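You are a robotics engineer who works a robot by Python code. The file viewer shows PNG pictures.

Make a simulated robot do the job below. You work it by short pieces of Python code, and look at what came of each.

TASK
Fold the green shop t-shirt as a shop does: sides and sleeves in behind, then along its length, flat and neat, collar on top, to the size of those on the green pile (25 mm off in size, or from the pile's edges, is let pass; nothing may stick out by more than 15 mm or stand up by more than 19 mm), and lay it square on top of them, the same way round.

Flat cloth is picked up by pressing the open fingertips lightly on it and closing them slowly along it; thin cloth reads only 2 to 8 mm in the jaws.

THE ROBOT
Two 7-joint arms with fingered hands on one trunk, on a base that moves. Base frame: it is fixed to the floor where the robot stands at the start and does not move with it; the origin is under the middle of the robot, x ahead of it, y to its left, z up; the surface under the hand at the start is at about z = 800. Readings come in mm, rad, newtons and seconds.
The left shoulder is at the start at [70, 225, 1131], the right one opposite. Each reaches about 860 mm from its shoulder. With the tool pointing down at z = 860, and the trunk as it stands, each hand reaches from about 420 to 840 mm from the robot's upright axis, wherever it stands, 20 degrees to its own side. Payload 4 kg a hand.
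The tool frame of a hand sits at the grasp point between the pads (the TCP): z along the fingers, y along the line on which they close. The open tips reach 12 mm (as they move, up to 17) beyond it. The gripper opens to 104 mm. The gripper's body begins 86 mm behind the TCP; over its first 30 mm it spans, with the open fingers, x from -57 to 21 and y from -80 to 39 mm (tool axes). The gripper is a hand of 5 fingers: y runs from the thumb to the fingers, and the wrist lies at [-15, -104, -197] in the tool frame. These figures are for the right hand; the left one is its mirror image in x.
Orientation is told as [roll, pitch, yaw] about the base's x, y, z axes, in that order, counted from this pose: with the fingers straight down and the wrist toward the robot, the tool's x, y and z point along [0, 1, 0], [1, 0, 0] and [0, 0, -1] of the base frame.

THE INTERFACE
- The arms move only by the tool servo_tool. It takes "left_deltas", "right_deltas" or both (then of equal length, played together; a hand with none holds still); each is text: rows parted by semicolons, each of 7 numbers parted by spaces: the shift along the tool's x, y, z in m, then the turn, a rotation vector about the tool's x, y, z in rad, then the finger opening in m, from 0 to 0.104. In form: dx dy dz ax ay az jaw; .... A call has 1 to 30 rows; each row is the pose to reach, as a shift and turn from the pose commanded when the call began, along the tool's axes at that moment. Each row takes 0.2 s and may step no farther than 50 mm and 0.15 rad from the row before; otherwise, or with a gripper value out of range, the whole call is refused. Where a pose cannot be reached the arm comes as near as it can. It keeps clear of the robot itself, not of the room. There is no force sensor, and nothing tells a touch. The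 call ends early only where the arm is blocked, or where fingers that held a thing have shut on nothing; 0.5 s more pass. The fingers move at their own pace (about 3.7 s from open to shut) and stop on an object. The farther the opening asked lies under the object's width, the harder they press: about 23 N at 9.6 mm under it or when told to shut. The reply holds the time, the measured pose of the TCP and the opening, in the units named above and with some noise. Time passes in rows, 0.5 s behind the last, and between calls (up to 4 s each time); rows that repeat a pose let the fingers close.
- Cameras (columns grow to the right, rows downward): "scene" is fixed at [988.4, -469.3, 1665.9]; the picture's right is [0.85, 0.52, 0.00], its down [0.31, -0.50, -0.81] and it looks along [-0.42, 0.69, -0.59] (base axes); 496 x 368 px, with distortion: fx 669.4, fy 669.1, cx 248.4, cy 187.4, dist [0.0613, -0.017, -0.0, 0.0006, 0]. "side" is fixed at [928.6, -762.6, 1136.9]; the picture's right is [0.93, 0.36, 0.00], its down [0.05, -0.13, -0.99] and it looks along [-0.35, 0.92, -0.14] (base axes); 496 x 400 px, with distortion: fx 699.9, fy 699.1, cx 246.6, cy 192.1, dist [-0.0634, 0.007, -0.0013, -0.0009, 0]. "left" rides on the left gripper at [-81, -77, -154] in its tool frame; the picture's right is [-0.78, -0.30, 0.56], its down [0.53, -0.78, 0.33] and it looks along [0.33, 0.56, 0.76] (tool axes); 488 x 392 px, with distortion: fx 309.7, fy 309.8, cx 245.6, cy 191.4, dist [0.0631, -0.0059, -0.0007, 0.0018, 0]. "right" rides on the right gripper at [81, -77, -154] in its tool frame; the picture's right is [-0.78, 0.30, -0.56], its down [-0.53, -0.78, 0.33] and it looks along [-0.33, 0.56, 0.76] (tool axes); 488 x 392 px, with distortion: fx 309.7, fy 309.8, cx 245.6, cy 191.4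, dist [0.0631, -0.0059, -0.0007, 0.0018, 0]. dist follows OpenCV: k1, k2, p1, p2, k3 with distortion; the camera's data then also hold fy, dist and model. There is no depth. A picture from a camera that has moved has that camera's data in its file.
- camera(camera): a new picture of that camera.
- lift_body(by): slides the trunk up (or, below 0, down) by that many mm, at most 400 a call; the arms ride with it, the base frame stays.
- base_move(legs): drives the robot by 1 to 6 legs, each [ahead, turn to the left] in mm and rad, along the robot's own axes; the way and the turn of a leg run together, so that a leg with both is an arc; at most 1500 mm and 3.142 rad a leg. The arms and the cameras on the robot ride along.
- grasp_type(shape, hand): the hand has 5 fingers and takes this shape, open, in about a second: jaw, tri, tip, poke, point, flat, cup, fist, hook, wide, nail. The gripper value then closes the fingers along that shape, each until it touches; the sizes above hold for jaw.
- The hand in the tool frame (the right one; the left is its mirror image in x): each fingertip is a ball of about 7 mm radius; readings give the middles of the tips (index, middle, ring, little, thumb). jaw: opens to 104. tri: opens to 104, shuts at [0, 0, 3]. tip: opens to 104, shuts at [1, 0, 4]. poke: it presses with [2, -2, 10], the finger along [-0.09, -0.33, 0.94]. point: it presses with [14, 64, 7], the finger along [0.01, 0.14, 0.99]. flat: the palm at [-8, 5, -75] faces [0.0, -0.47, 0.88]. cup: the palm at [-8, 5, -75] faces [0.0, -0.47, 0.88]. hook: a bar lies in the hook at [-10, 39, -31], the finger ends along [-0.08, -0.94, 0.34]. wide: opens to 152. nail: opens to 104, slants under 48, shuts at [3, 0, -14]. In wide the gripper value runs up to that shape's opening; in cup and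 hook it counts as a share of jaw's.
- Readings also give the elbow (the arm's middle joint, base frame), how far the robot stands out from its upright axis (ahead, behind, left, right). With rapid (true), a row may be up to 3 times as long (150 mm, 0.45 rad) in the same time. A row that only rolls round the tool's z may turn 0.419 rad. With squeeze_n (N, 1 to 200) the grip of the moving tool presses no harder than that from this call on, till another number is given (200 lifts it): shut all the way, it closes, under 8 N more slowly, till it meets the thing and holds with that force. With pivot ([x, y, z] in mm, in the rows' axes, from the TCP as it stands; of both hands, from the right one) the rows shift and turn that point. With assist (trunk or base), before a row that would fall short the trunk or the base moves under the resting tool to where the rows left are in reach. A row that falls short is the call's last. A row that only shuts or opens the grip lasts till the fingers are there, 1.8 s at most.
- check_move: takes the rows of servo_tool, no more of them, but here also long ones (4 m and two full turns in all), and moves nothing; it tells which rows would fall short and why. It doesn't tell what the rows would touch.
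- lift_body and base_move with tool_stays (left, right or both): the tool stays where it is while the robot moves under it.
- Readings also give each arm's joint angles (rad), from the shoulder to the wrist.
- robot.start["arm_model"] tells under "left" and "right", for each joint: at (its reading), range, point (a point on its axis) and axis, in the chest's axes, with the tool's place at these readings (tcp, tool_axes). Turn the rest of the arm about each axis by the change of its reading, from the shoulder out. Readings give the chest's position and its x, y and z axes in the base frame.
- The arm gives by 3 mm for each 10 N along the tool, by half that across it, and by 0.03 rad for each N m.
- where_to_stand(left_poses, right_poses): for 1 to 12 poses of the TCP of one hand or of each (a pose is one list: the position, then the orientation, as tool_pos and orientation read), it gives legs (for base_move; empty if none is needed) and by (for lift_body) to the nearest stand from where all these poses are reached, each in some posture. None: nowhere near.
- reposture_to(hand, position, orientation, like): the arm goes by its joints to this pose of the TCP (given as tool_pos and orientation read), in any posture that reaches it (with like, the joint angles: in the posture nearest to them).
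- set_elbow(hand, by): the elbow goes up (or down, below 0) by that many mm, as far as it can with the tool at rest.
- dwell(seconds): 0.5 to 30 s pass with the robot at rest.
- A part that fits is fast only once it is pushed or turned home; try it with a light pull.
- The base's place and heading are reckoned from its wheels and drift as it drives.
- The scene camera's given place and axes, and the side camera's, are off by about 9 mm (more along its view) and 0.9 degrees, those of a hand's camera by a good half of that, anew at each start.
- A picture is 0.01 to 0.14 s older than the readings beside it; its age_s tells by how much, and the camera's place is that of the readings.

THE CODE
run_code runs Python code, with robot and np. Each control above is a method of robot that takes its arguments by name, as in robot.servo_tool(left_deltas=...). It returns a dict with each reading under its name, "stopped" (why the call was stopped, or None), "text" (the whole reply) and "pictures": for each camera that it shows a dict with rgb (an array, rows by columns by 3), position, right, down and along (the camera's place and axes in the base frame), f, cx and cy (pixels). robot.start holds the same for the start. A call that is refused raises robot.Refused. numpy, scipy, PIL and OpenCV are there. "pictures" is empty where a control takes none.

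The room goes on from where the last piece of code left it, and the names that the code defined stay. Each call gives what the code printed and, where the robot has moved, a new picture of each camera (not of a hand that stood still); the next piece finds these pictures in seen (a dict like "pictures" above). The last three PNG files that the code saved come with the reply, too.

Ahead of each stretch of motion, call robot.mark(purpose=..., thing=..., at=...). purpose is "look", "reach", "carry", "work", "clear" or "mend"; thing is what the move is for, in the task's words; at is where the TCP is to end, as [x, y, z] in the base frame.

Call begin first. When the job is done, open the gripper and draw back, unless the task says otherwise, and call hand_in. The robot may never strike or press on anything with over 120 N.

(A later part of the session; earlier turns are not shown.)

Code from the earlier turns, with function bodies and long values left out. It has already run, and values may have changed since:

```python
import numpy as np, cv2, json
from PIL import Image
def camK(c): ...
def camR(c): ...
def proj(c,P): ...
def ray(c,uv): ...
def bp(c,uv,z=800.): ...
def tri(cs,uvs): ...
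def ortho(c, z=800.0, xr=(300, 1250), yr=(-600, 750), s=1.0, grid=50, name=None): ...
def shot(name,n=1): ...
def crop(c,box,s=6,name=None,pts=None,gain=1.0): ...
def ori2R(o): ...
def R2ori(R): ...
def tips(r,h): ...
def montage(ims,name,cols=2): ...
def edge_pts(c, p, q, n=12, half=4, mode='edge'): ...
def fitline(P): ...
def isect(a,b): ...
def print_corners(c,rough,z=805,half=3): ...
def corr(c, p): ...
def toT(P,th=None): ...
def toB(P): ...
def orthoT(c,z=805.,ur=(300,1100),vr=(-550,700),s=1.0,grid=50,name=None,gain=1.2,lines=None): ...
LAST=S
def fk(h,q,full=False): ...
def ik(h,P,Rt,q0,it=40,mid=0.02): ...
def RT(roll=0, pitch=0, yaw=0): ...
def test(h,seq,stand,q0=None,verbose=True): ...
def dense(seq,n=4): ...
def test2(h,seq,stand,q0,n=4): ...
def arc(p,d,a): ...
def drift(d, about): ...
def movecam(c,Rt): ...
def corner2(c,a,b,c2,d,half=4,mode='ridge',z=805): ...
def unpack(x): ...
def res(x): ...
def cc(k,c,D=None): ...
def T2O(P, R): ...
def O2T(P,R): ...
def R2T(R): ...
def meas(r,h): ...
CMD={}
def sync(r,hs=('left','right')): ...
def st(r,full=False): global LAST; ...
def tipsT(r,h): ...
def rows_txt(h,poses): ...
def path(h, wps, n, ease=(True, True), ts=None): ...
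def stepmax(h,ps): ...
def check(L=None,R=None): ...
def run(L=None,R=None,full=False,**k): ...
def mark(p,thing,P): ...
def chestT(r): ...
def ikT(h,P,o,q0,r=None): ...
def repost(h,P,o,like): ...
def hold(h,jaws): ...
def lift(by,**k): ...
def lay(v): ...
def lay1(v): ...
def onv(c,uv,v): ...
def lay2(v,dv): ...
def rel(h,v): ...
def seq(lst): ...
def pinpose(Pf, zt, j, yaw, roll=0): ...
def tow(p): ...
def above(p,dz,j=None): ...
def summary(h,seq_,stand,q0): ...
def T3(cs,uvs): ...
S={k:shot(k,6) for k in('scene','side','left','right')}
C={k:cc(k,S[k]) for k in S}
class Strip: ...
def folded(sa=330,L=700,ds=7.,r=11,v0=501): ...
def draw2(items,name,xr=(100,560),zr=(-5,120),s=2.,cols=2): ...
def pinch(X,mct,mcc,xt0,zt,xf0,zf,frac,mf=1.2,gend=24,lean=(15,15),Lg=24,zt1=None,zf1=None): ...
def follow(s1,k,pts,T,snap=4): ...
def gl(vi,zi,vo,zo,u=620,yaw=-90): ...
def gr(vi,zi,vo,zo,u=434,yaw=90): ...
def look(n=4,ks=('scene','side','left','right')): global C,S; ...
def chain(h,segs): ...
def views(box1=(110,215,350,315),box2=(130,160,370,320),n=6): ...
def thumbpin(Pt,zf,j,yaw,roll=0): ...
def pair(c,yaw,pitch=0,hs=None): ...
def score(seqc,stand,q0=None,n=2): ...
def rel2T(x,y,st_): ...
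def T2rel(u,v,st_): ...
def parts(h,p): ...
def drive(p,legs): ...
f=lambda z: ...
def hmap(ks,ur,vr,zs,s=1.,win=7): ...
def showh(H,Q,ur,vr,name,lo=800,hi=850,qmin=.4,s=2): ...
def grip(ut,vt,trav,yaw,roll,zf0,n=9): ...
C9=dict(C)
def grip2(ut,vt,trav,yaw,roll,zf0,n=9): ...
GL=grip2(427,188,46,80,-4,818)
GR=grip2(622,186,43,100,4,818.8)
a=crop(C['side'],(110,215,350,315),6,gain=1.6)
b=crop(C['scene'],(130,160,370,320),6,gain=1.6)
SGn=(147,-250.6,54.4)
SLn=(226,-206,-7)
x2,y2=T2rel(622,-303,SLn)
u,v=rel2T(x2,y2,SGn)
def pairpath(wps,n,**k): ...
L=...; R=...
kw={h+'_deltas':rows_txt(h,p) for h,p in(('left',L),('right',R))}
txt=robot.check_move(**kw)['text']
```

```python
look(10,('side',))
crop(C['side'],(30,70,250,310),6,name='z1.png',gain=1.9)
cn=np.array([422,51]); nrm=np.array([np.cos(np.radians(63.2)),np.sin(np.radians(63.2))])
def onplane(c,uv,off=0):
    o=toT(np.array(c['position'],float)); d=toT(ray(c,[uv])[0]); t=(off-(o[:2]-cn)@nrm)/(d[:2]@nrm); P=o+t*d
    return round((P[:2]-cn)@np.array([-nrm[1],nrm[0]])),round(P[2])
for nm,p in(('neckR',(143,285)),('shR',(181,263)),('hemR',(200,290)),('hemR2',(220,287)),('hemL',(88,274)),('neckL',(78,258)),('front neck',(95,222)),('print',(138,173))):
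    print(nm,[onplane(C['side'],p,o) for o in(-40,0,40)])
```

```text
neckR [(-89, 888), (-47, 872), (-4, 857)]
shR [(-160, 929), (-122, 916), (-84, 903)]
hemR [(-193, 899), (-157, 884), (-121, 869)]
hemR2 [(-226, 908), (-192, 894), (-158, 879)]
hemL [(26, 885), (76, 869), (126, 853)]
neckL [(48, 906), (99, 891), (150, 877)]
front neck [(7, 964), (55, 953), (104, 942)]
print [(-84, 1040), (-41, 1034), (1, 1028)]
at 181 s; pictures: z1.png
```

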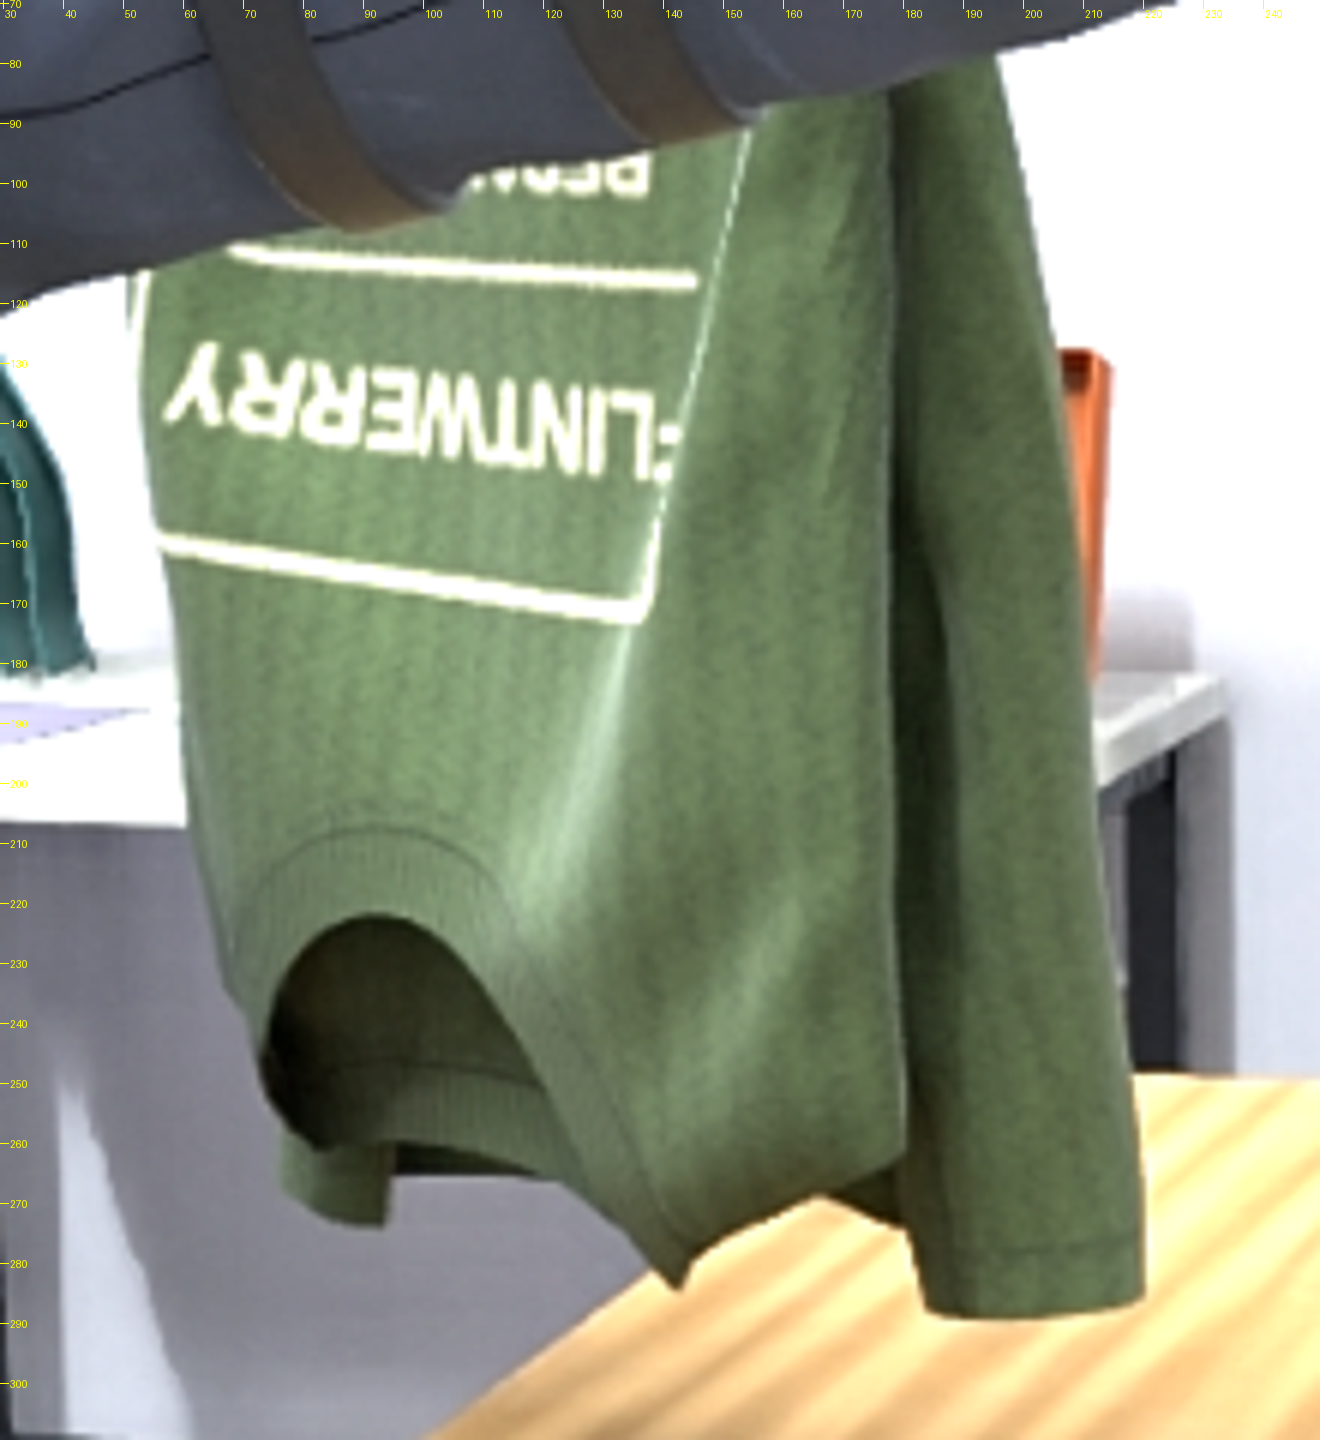

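```python
legs=[[20,0],[70,float(np.radians(-61.4))]]; print(drive(SGn,legs))
mark('carry','green t-shirt',[622,-303,1200])
r=robot.base_move(legs=legs); keep={h:CMD[h][2] for h in CMD}; sync(r); st(r,True)
look(10)
montage([Image.fromarray(np.clip(S[k]['rgb']*1.5,0,255).astype(np.uint8)).resize((S[k]['rgb'].shape[1]*2,S[k]['rgb'].shape[0]*2),Image.BICUBIC) for k in('scene','side','left','right')],'all.png')
montage([orthoT(C[k],834,(540,1080),(-540,-60),1.7,gain=1.4) for k in('left','right')],'ortho.png',cols=2)
```

```text
[ 219.716 -207.529   -7.   ]
t 184.8 stopped None chest [ 221.4 -206.6 1142.5] hd -7.0
  left [ 614.1 -207.3 1199.6] [-3.9  6.  -8.2] gap 11.5 meas-cmd [0. 0. 0.] q [ 2.22  0.55 -1.31  2.14  1.6  -1.73  1.61]
    tips [[-5.7, 12.6, 4.0], [10.0, 10.6, 2.9], [28.7, 8.6, 0.6], [43.1, 9.7, -11.4], [-3.9, -6.5, 1.4]]
  right [ 620.8 -398.9 1199. ] [ 4.1  6.1 11.9] gap 11.1 meas-cmd [0. 0. 0.] q [ 1.84  0.87 -0.97  2.14  1.58 -1.67  0.98]
    tips [[6.0, 13.1, 3.4], [-11.0, 12.5, 3.2], [-27.4, 9.4, 0.3], [-42.9, 8.7, -12.2], [-0.1, -7.0, 1.3]]
at 186 s; pictures: scene, right, left, side, all.png, ortho.png
```

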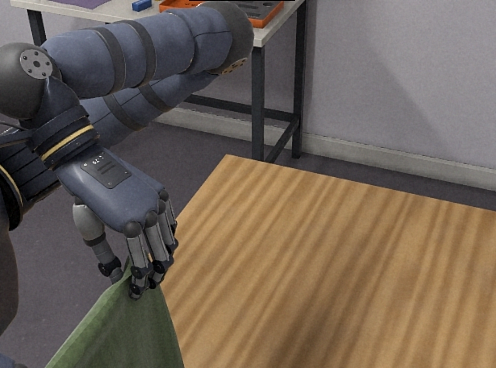

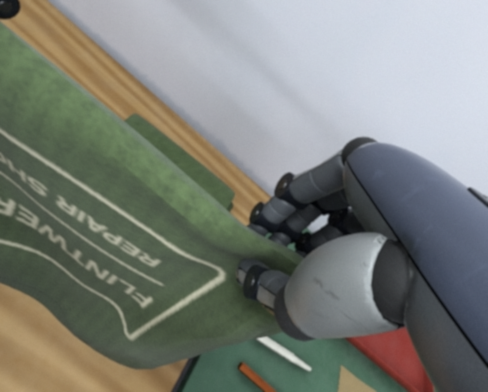

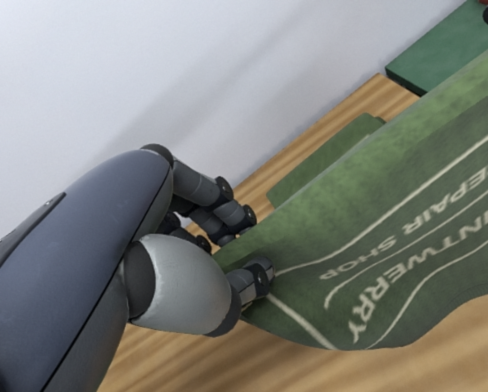

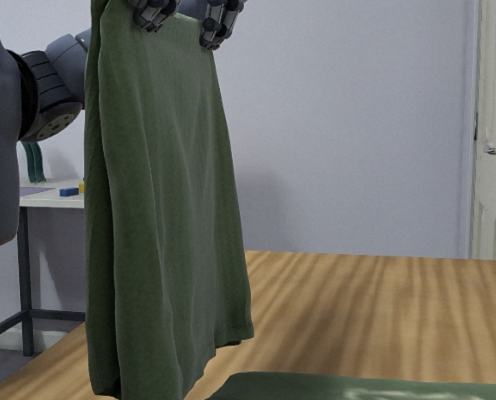

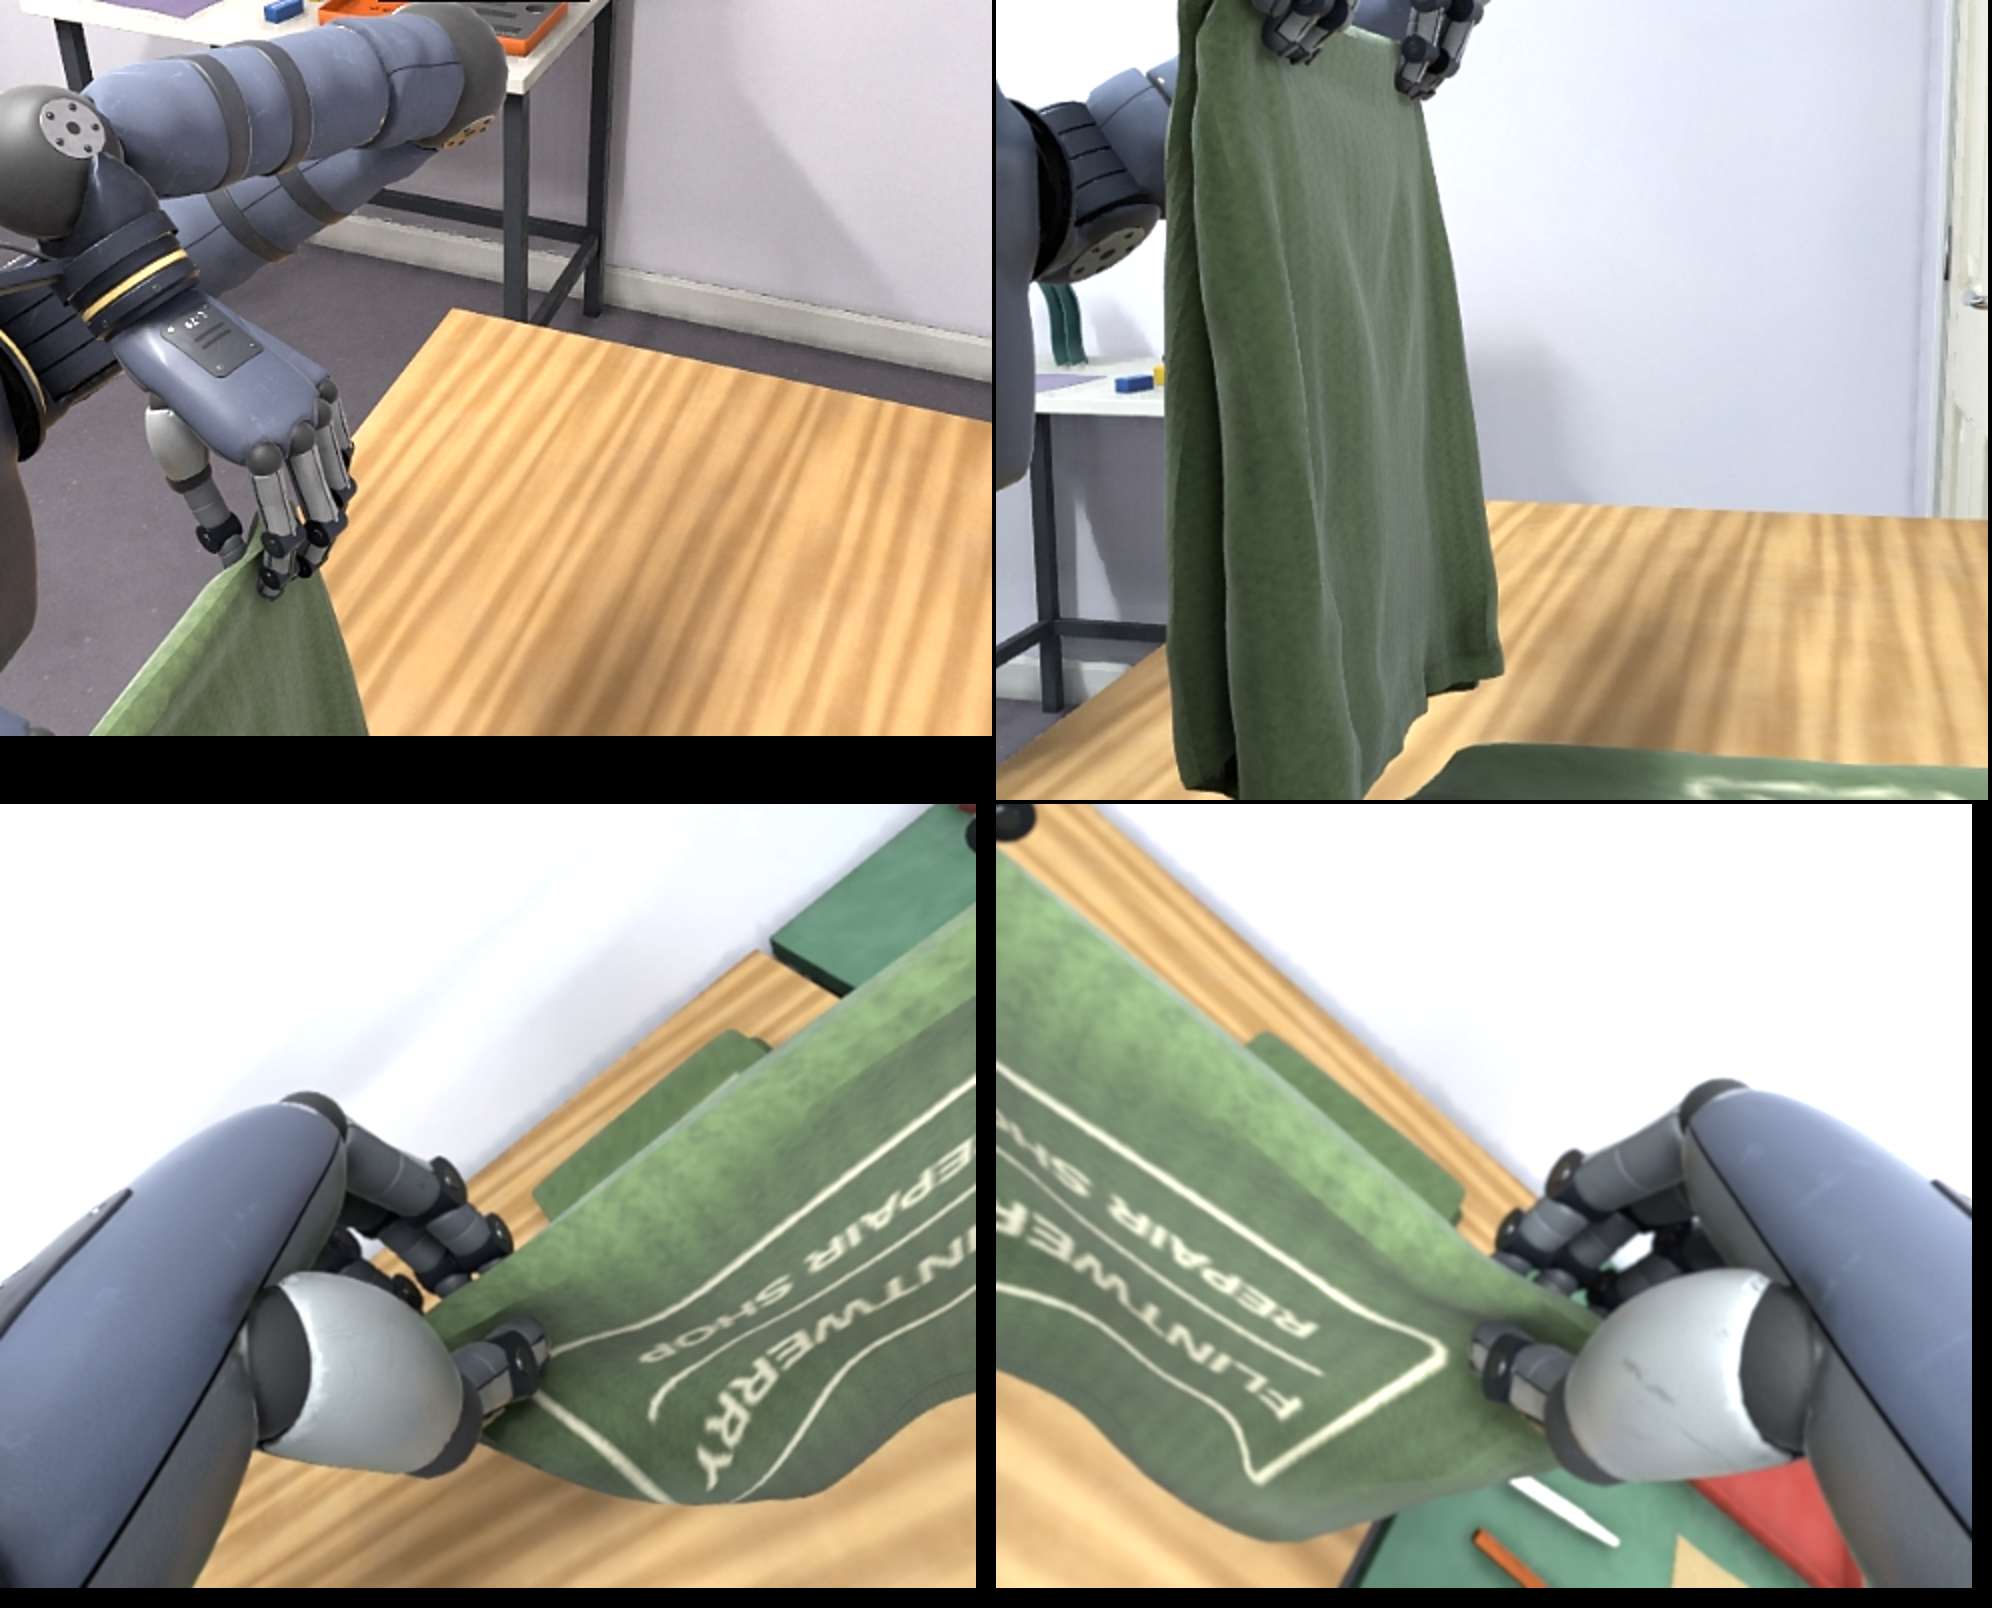

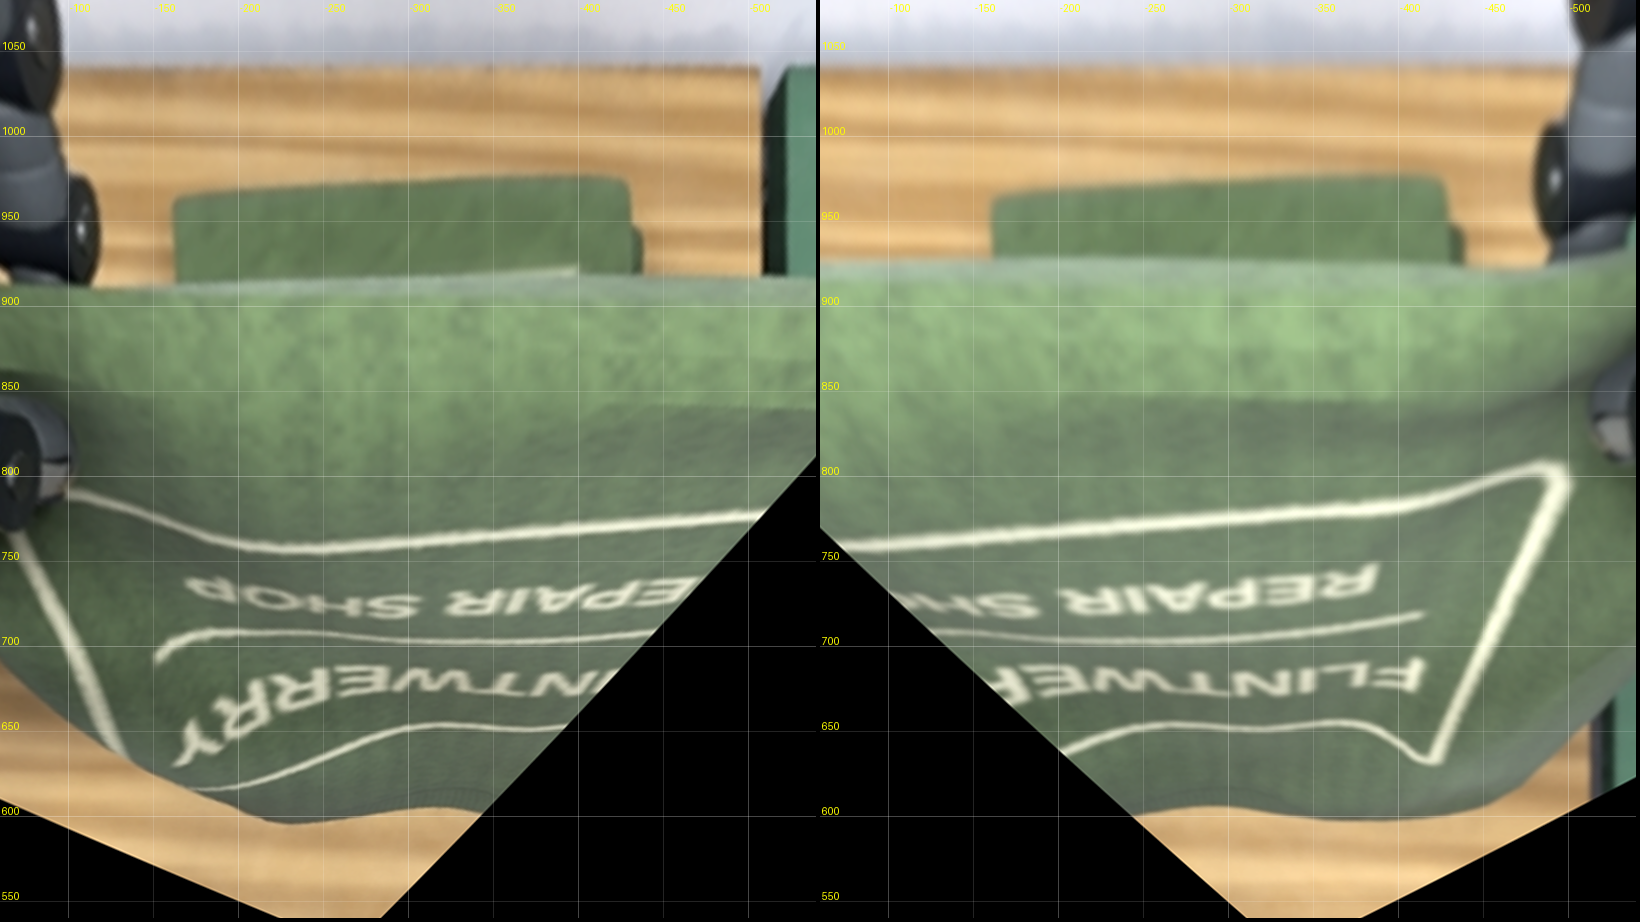

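```python
pts=np.r_[tipsT(LAST,'left'),tipsT(LAST,'right')]
a=crop(C['side'],(110,0,260,70),8,pts=proj(C['side'],toB(pts)),gain=1.8); b=crop(C['scene'],(70,230,220,320),8,pts=proj(C['scene'],toB(pts)),gain=1.6)
montage([a,b],'z1.png',cols=1)
def atv(c,uv,v):
    o=toT(np.array(c['position'],float)); d=toT(ray(c,[uv])[0]); return (o+d*(v-o[1])/d[1]).round()
print('hem left',atv(C['side'],(253,337),-175),'hem mid',atv(C['side'],(213,356),-300),'hem right',atv(C['side'],(181,399),-410),atv(C['side'],(121,399),-430),'shoulder right',atv(C['side'],(95,393),-420))
for k,ps in(('left',[(266,196),(368,113)]),('right',[(134,114),(235,196)])): print(k,[toT(bp(C[k],[p],z))[0].round().tolist() for p in ps for z in(834,842)])
print(toT(bp(C['left'],[(379,73)],800.3)).round(1))
P,e=tri([C['left'],C['right']],[(266,196),(134,114)]); print(toT(P).round(1),e)
P,e=tri([C['left'],C['right']],[(368,113),(235,196)]); print(toT(P).round(1),e)
L,R=pairpath([((604,-299,1175),1.9,5,0),((652,-298,1150),2,5,0),((742,-296,1075),2,4,0),((852,-294,965),2.2,2,0),((926,-292,890),2.4,0,0),((956,-291,858),2.5,0,0)],26)
check(L,R)
print(np.array([np.r_[(a[0]+b[0])/2] for a,b in zip(L,R)]).round().tolist())
```

```text
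hem left [ 663. -175.  878.] hem mid [ 650. -300.  902.] hem right [ 652. -410.  908.] [ 611. -430.  913.] shoulder right [ 585. -420.  911.]
left [[956.0, -161.0, 834.0], [950.0, -163.0, 842.0], [966.0, -430.0, 834.0], [959.0, -428.0, 842.0]]
right [[959.0, -162.0, 834.0], [952.0, -165.0, 842.0], [968.0, -431.0, 834.0], [961.0, -429.0, 842.0]]
[[1069.4 -522.   800.3]]
[ 966.2 -159.   824. ] [array([-0.3, -0.4]), array([-0.3,  0.3])]
[ 965.8 -430.2  835.3] [array([-0.3, -0.4]), array([-0.3,  0.3])]
left 26 rows, max step 27.5 mm 0.010 rad
right 26 rows, max step 27.6 mm 0.009 rad
every row is in reach
left fingertips at the last pose, as now bent (base frame): [[988.0, -37.0, 854.0], [985.0, -21.0, 854.0], [983.0, -3.0, 855.0], [982.0, 13.0, 867.0], [968.0, -36.0, 857.0]]
right fingertips at the last pose, as now bent (base frame): [[1025.0, -209.0, 855.0], [1030.0, -225.0, 855.0], [1034.0, -241.0, 855.0], [1040.0, -257.0, 867.0], [1009.0, -222.0, 857.0]]
[[613.0, -302.0, 1194.0], [607.0, -300.0, 1185.0], [604.0, -299.0, 1173.0], [621.0, -298.0, 1163.0], [646.0, -298.0, 1153.0], [665.0, -298.0, 1141.0], [683.0, -297.0, 1128.0], [700.0, -297.0, 1113.0], [717.0, -297.0, 1098.0], [733.0, -296.0, 1083.0], [749.0, -296.0, 1068.0], [765.0, -296.0, 1053.0], [781.0, -295.0, 1038.0], [796.0, -295.0, 1022.0], [812.0, -295.0, 1006.0], [827.0, -295.0, 991.0], [842.0, -294.0, 975.0], [857.0, -294.0, 960.0], [872.0, -294.0, 945.0], [887.0, -293.0, 929.0], [902.0, -293.0, 914.0], [918.0, -292.0, 899.0], [933.0, -292.0, 883.0], [944.0, -291.0, 871.0], [952.0, -291.0, 862.0], [956.0, -291.0, 858.0]]
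at 186 s; pictures: scene, side, z1.png
```

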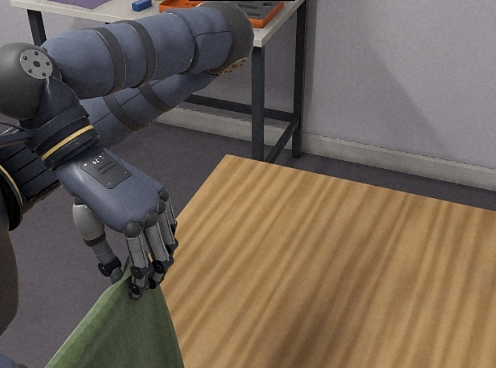

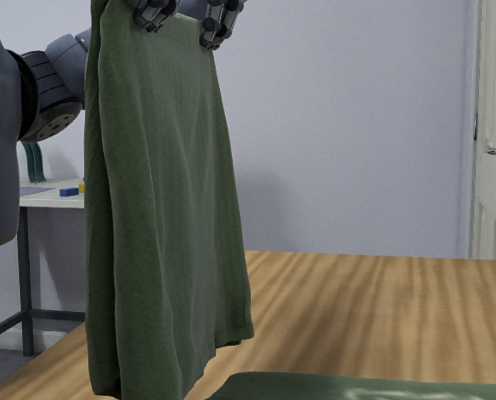

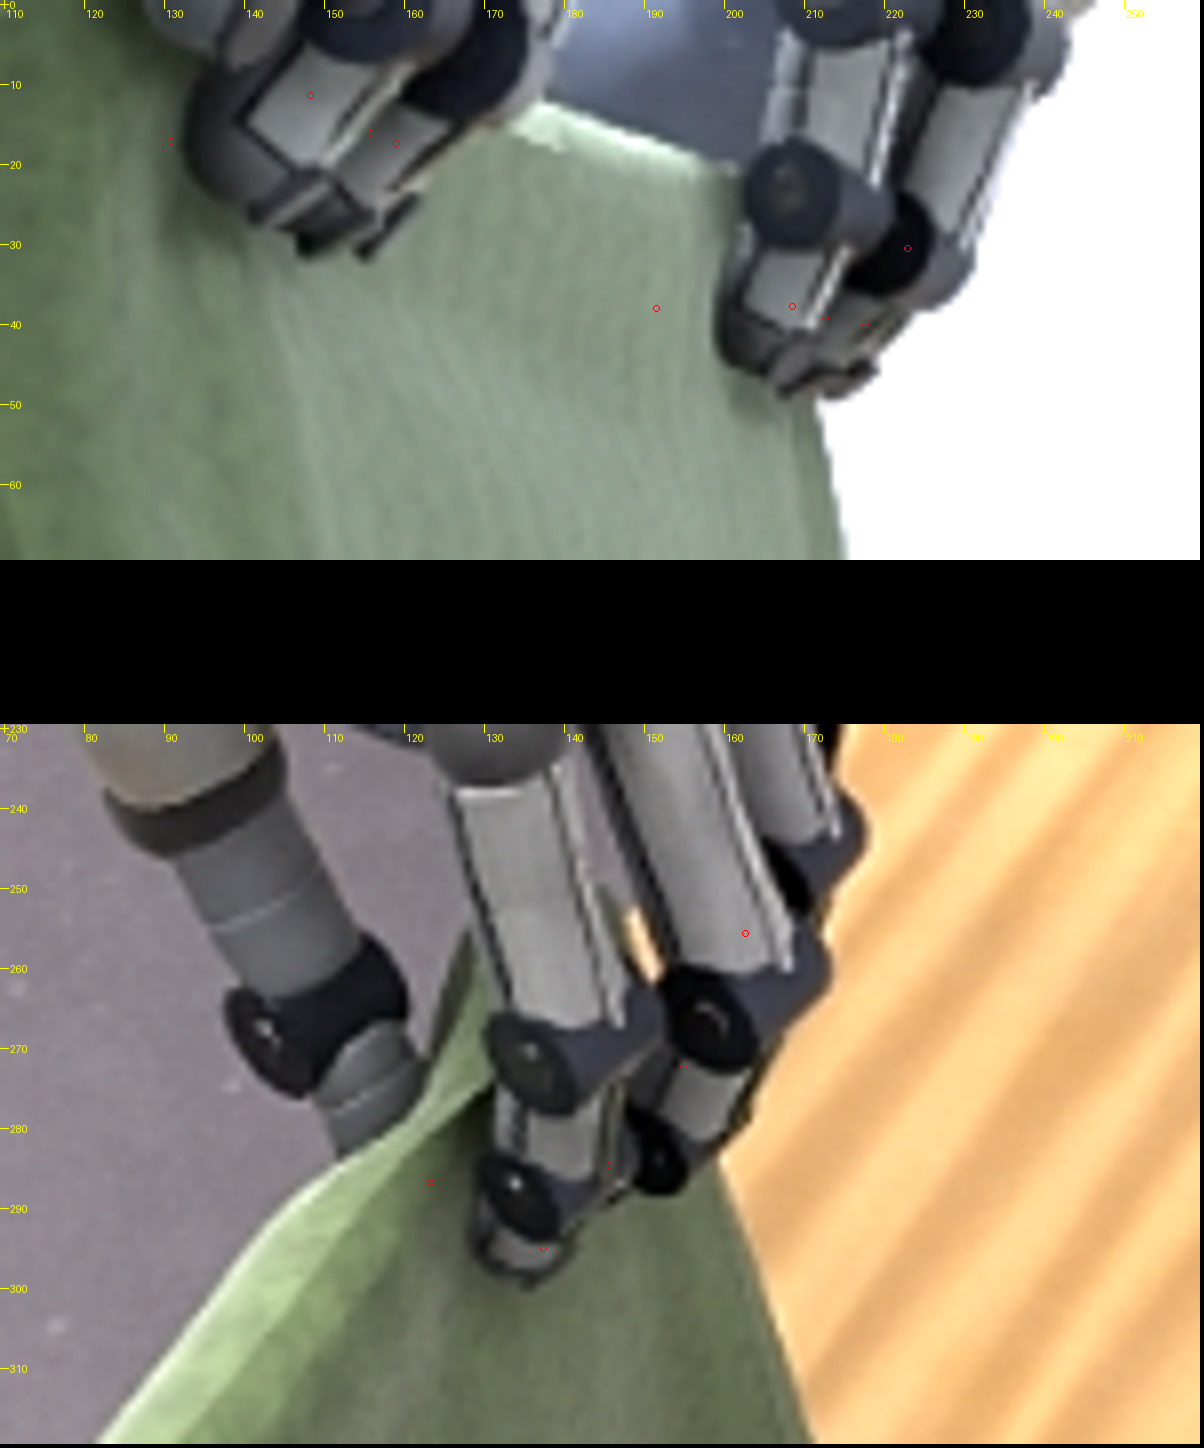

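```python
L,R=pairpath([((592,-300,1178),1.9,6,0),((585,-299,1158),1.9,5,0),((622,-298,1149),2,5,0),((668,-298,1136),2,5,0),((745,-296,1066),2,4,0),((800,-295,1009),2.1,3,0)],17,ease=(True,True))
print(np.array([np.r_[(a[0]+b[0])/2] for a,b in zip(L,R)]).round().tolist())
kw={h+'_deltas':rows_txt(h,p) for h,p in(('left',L),('right',R))}
txt=robot.check_move(**kw)['text']; print(txt[:30],stepmax('left',L),stepmax('right',R))
def allpics(g=1.4):
    montage([Image.fromarray(np.clip(S[k]['rgb']*g,0,255).astype(np.uint8)).resize((S[k]['rgb'].shape[1]*2,S[k]['rgb'].shape[0]*2),Image.BICUBIC) for k in('scene','side','left','right')],'all.png')
if txt.startswith('every row'):
    mark('carry','green t-shirt',[939,-291,858])
    r=run(L,R,full=True); look(8); allpics()
    montage([orthoT(C[k],842,(540,1080),(-540,-60),1.7,gain=1.4) for k in('left','right')],'ortho.png',cols=2)
```

```text
[[612.0, -302.0, 1196.0], [601.0, -301.0, 1189.0], [591.0, -300.0, 1177.0], [585.0, -299.0, 1157.0], [607.0, -298.0, 1152.0], [633.0, -298.0, 1146.0], [656.0, -298.0, 1140.0], [677.0, -298.0, 1132.0], [695.0, -298.0, 1118.0], [712.0, -297.0, 1102.0], [728.0, -296.0, 1084.0], [744.0, -296.0, 1067.0], [761.0, -296.0, 1051.0], [777.0, -295.0, 1034.0], [788.0, -295.0, 1022.0], [796.0, -295.0, 1013.0], [800.0, -295.0, 1009.0]]
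every row is in reach
left fin (np.float64(26.518045473382145), np.float64(0.017142408687643565)) (np.float64(26.55781878793334), np.float64(0.01697633970351884))
t 189.6 stopped None chest [ 220.9 -206.7 1142.3] hd -7.0
  left [ 795.9 -199.  1009.3] [-3.8  3.  -7.8] gap 11.5 meas-cmd [-0.6  0.1  0.3] q [ 1.77  0.62 -1.63  1.9   1.08 -1.32  1.37]
    tips [[-5.7, 12.6, 4.0], [10.0, 10.6, 2.9], [27.5, 8.2, 1.1], [43.1, 9.7, -11.4], [-3.9, -6.5, 1.4]]
  right [ 803.4 -390.7 1009.4] [ 4.1  3.3 12.3] gap 11.1 meas-cmd [-0.2  0.2  0.4] q [ 1.45  0.7  -1.23  1.76  1.12 -1.26  0.73]
    tips [[6.0, 13.1, 3.4], [-11.0, 12.5, 3.2], [-27.4, 9.4, 0.3], [-42.9, 8.7, -12.2], [-0.1, -7.0, 1.3]]
at 190 s; pictures: scene, right, left, side, all.png, ortho.png
```

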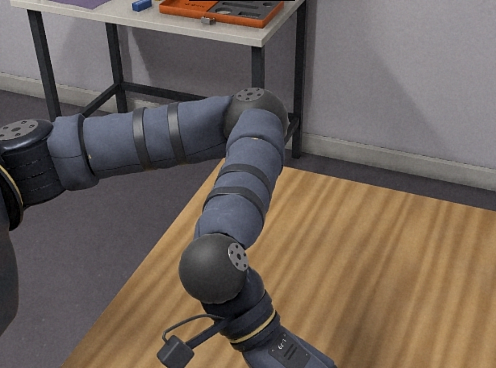

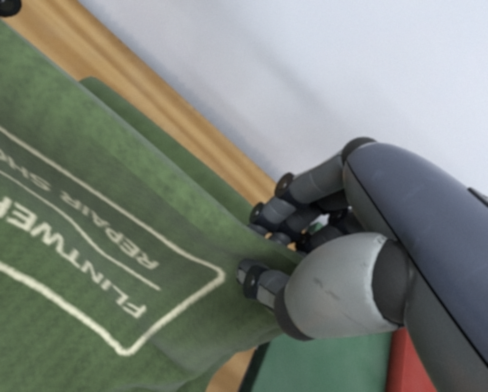

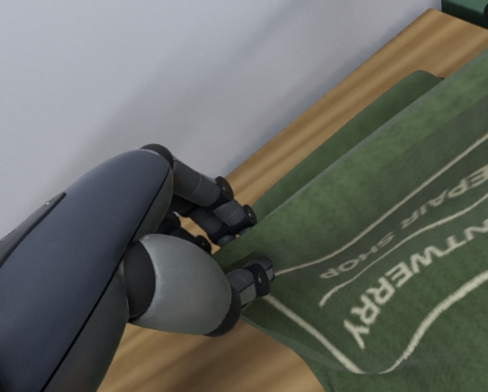

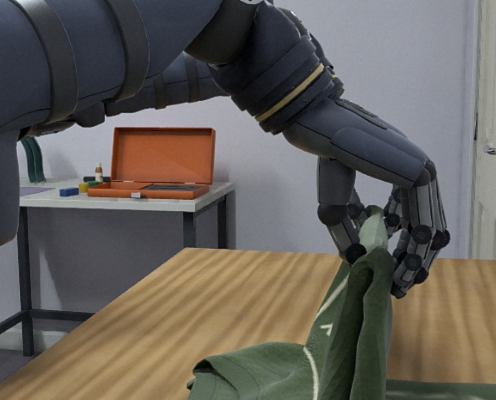

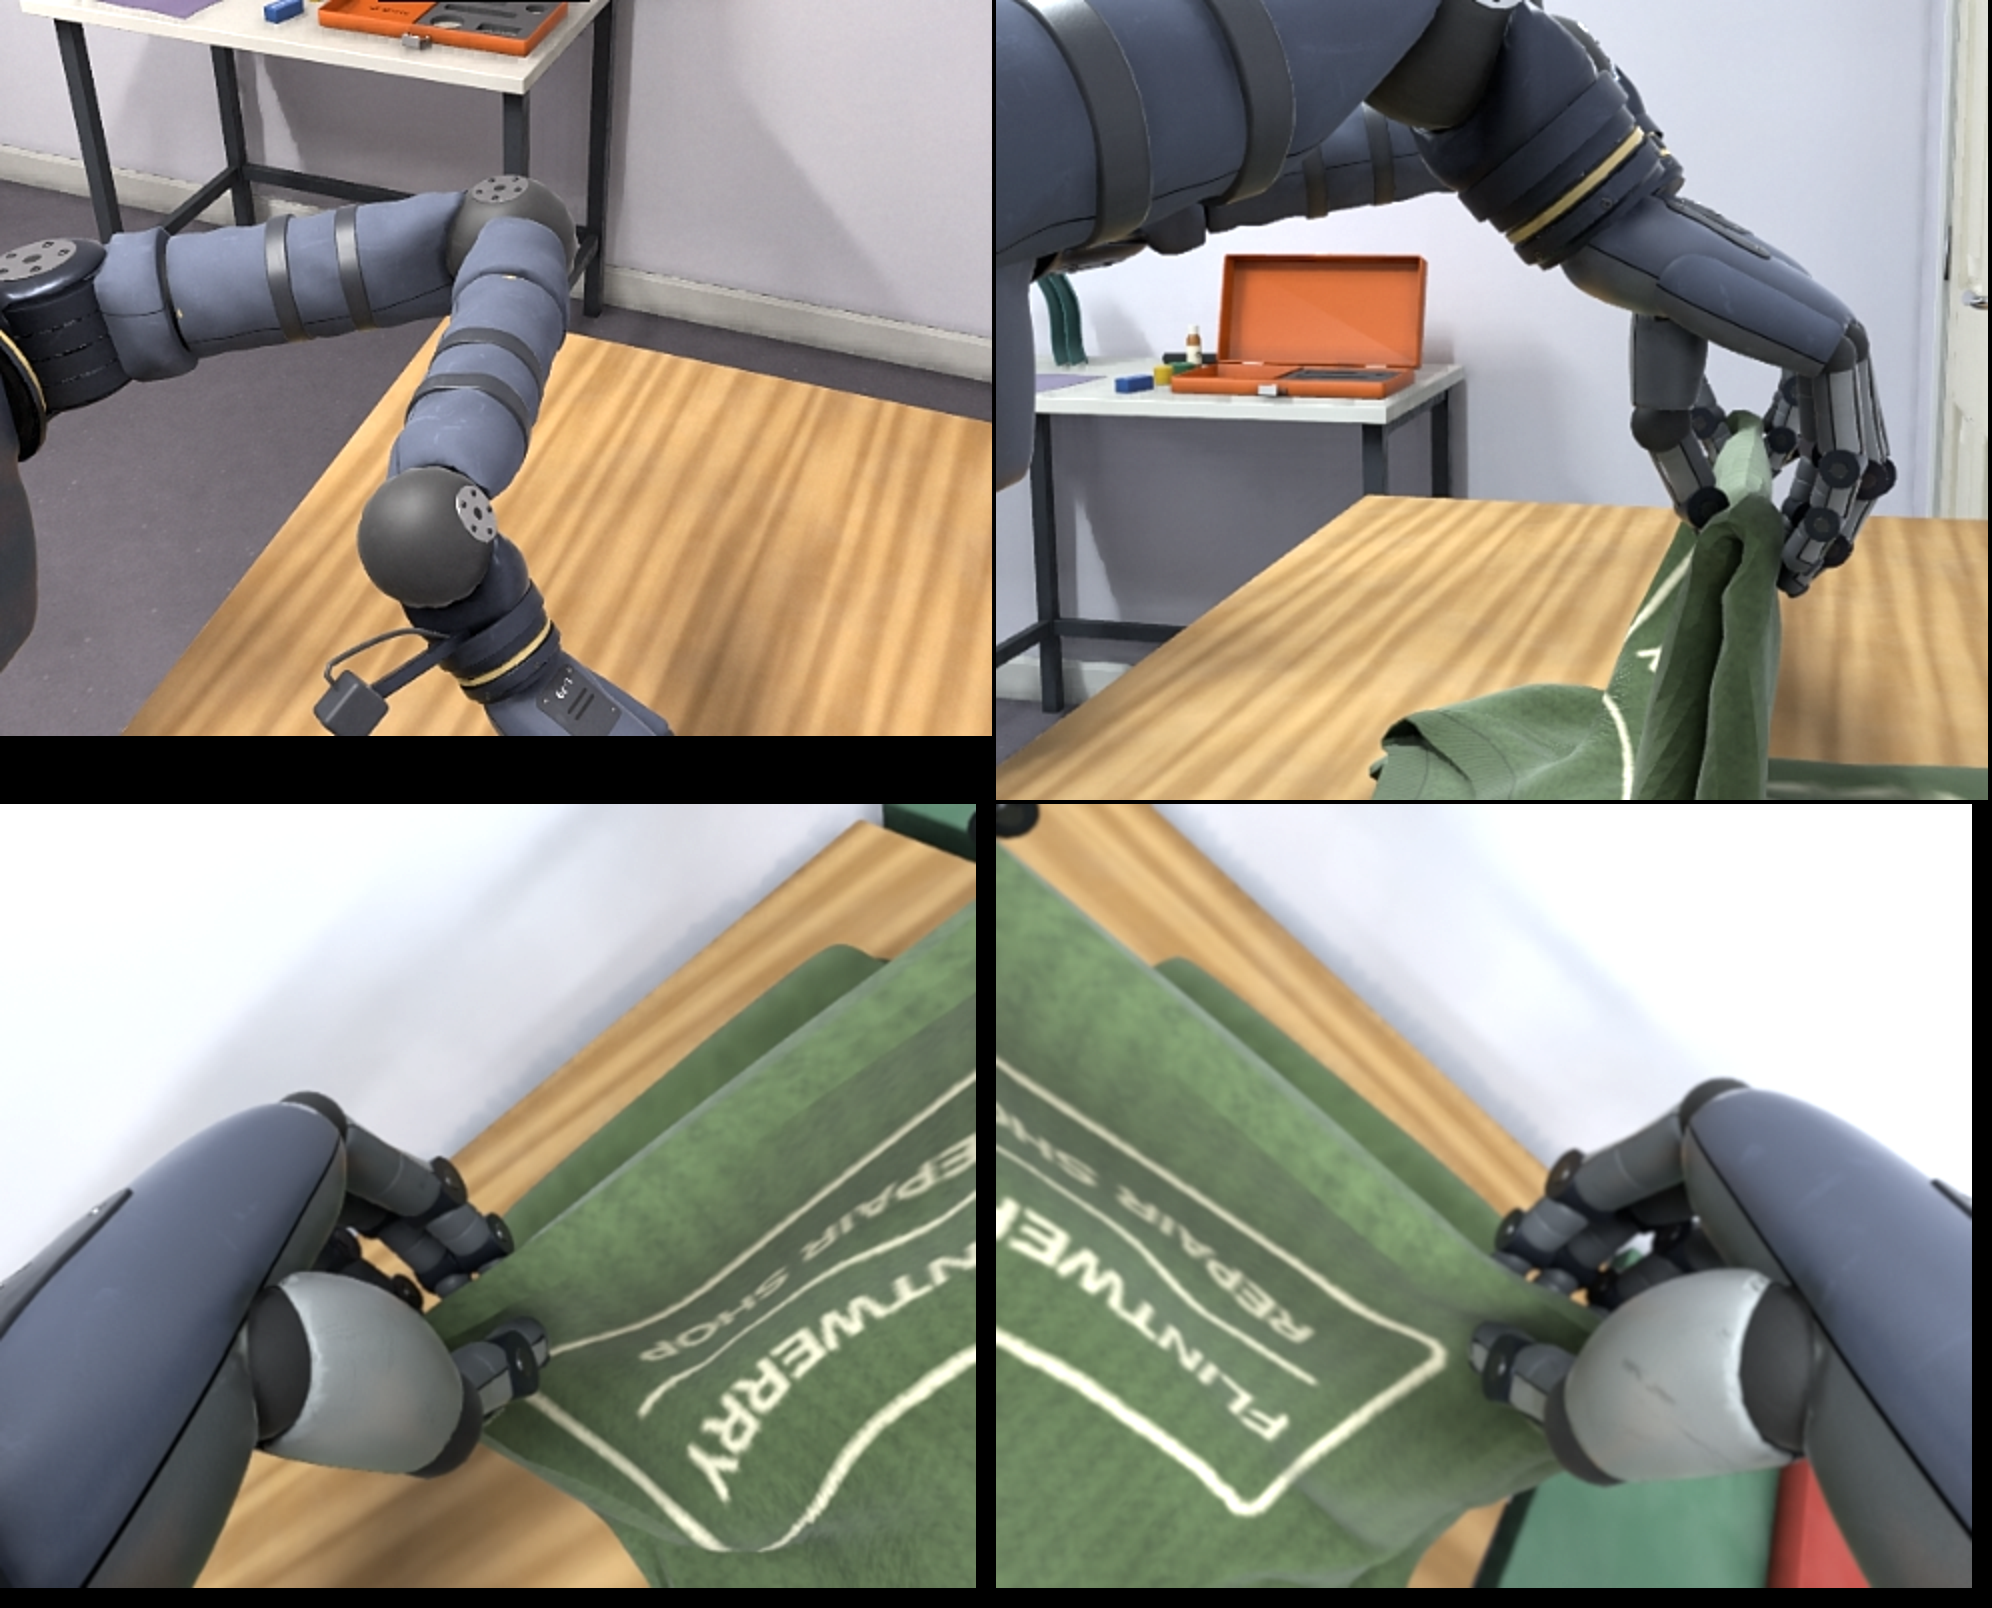

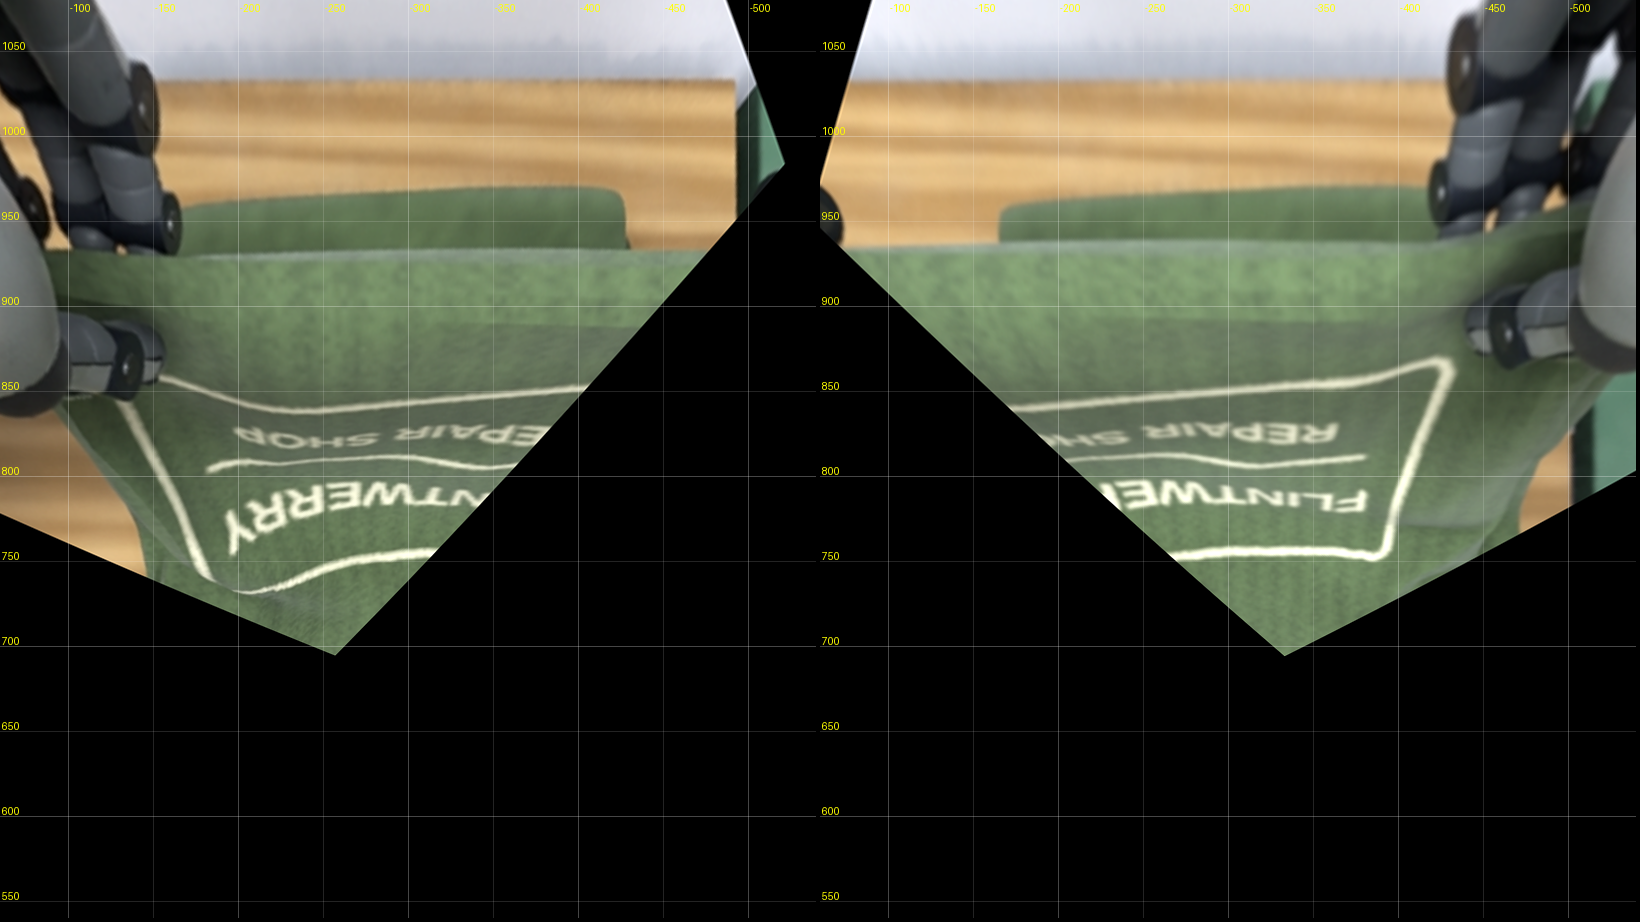

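```python
look(12,('side',))
crop(C['side'],(170,280,430,400),7,name='z1.png',gain=1.9)
for p in((188,385),(195,368),(207,357),(240,349),(275,342),(304,346)): print(p,[atv(C['side'],p,v).tolist() for v in(-170,-220,-300)])
```

```text
(188, 385) [[587.0, -170.0, 814.0], [602.0, -220.0, 836.0], [625.0, -300.0, 871.0]]
(195, 368) [[596.0, -170.0, 835.0], [610.0, -220.0, 856.0], [632.0, -300.0, 889.0]]
(207, 357) [[610.0, -170.0, 849.0], [623.0, -220.0, 869.0], [644.0, -300.0, 900.0]]
(240, 349) [[648.0, -170.0, 862.0], [658.0, -220.0, 880.0], [675.0, -300.0, 910.0]]
(275, 342) [[687.0, -170.0, 872.0], [695.0, -220.0, 890.0], [707.0, -300.0, 919.0]]
(304, 346) [[719.0, -170.0, 870.0], [725.0, -220.0, 888.0], [734.0, -300.0, 917.0]]
at 190 s; pictures: z1.png
```

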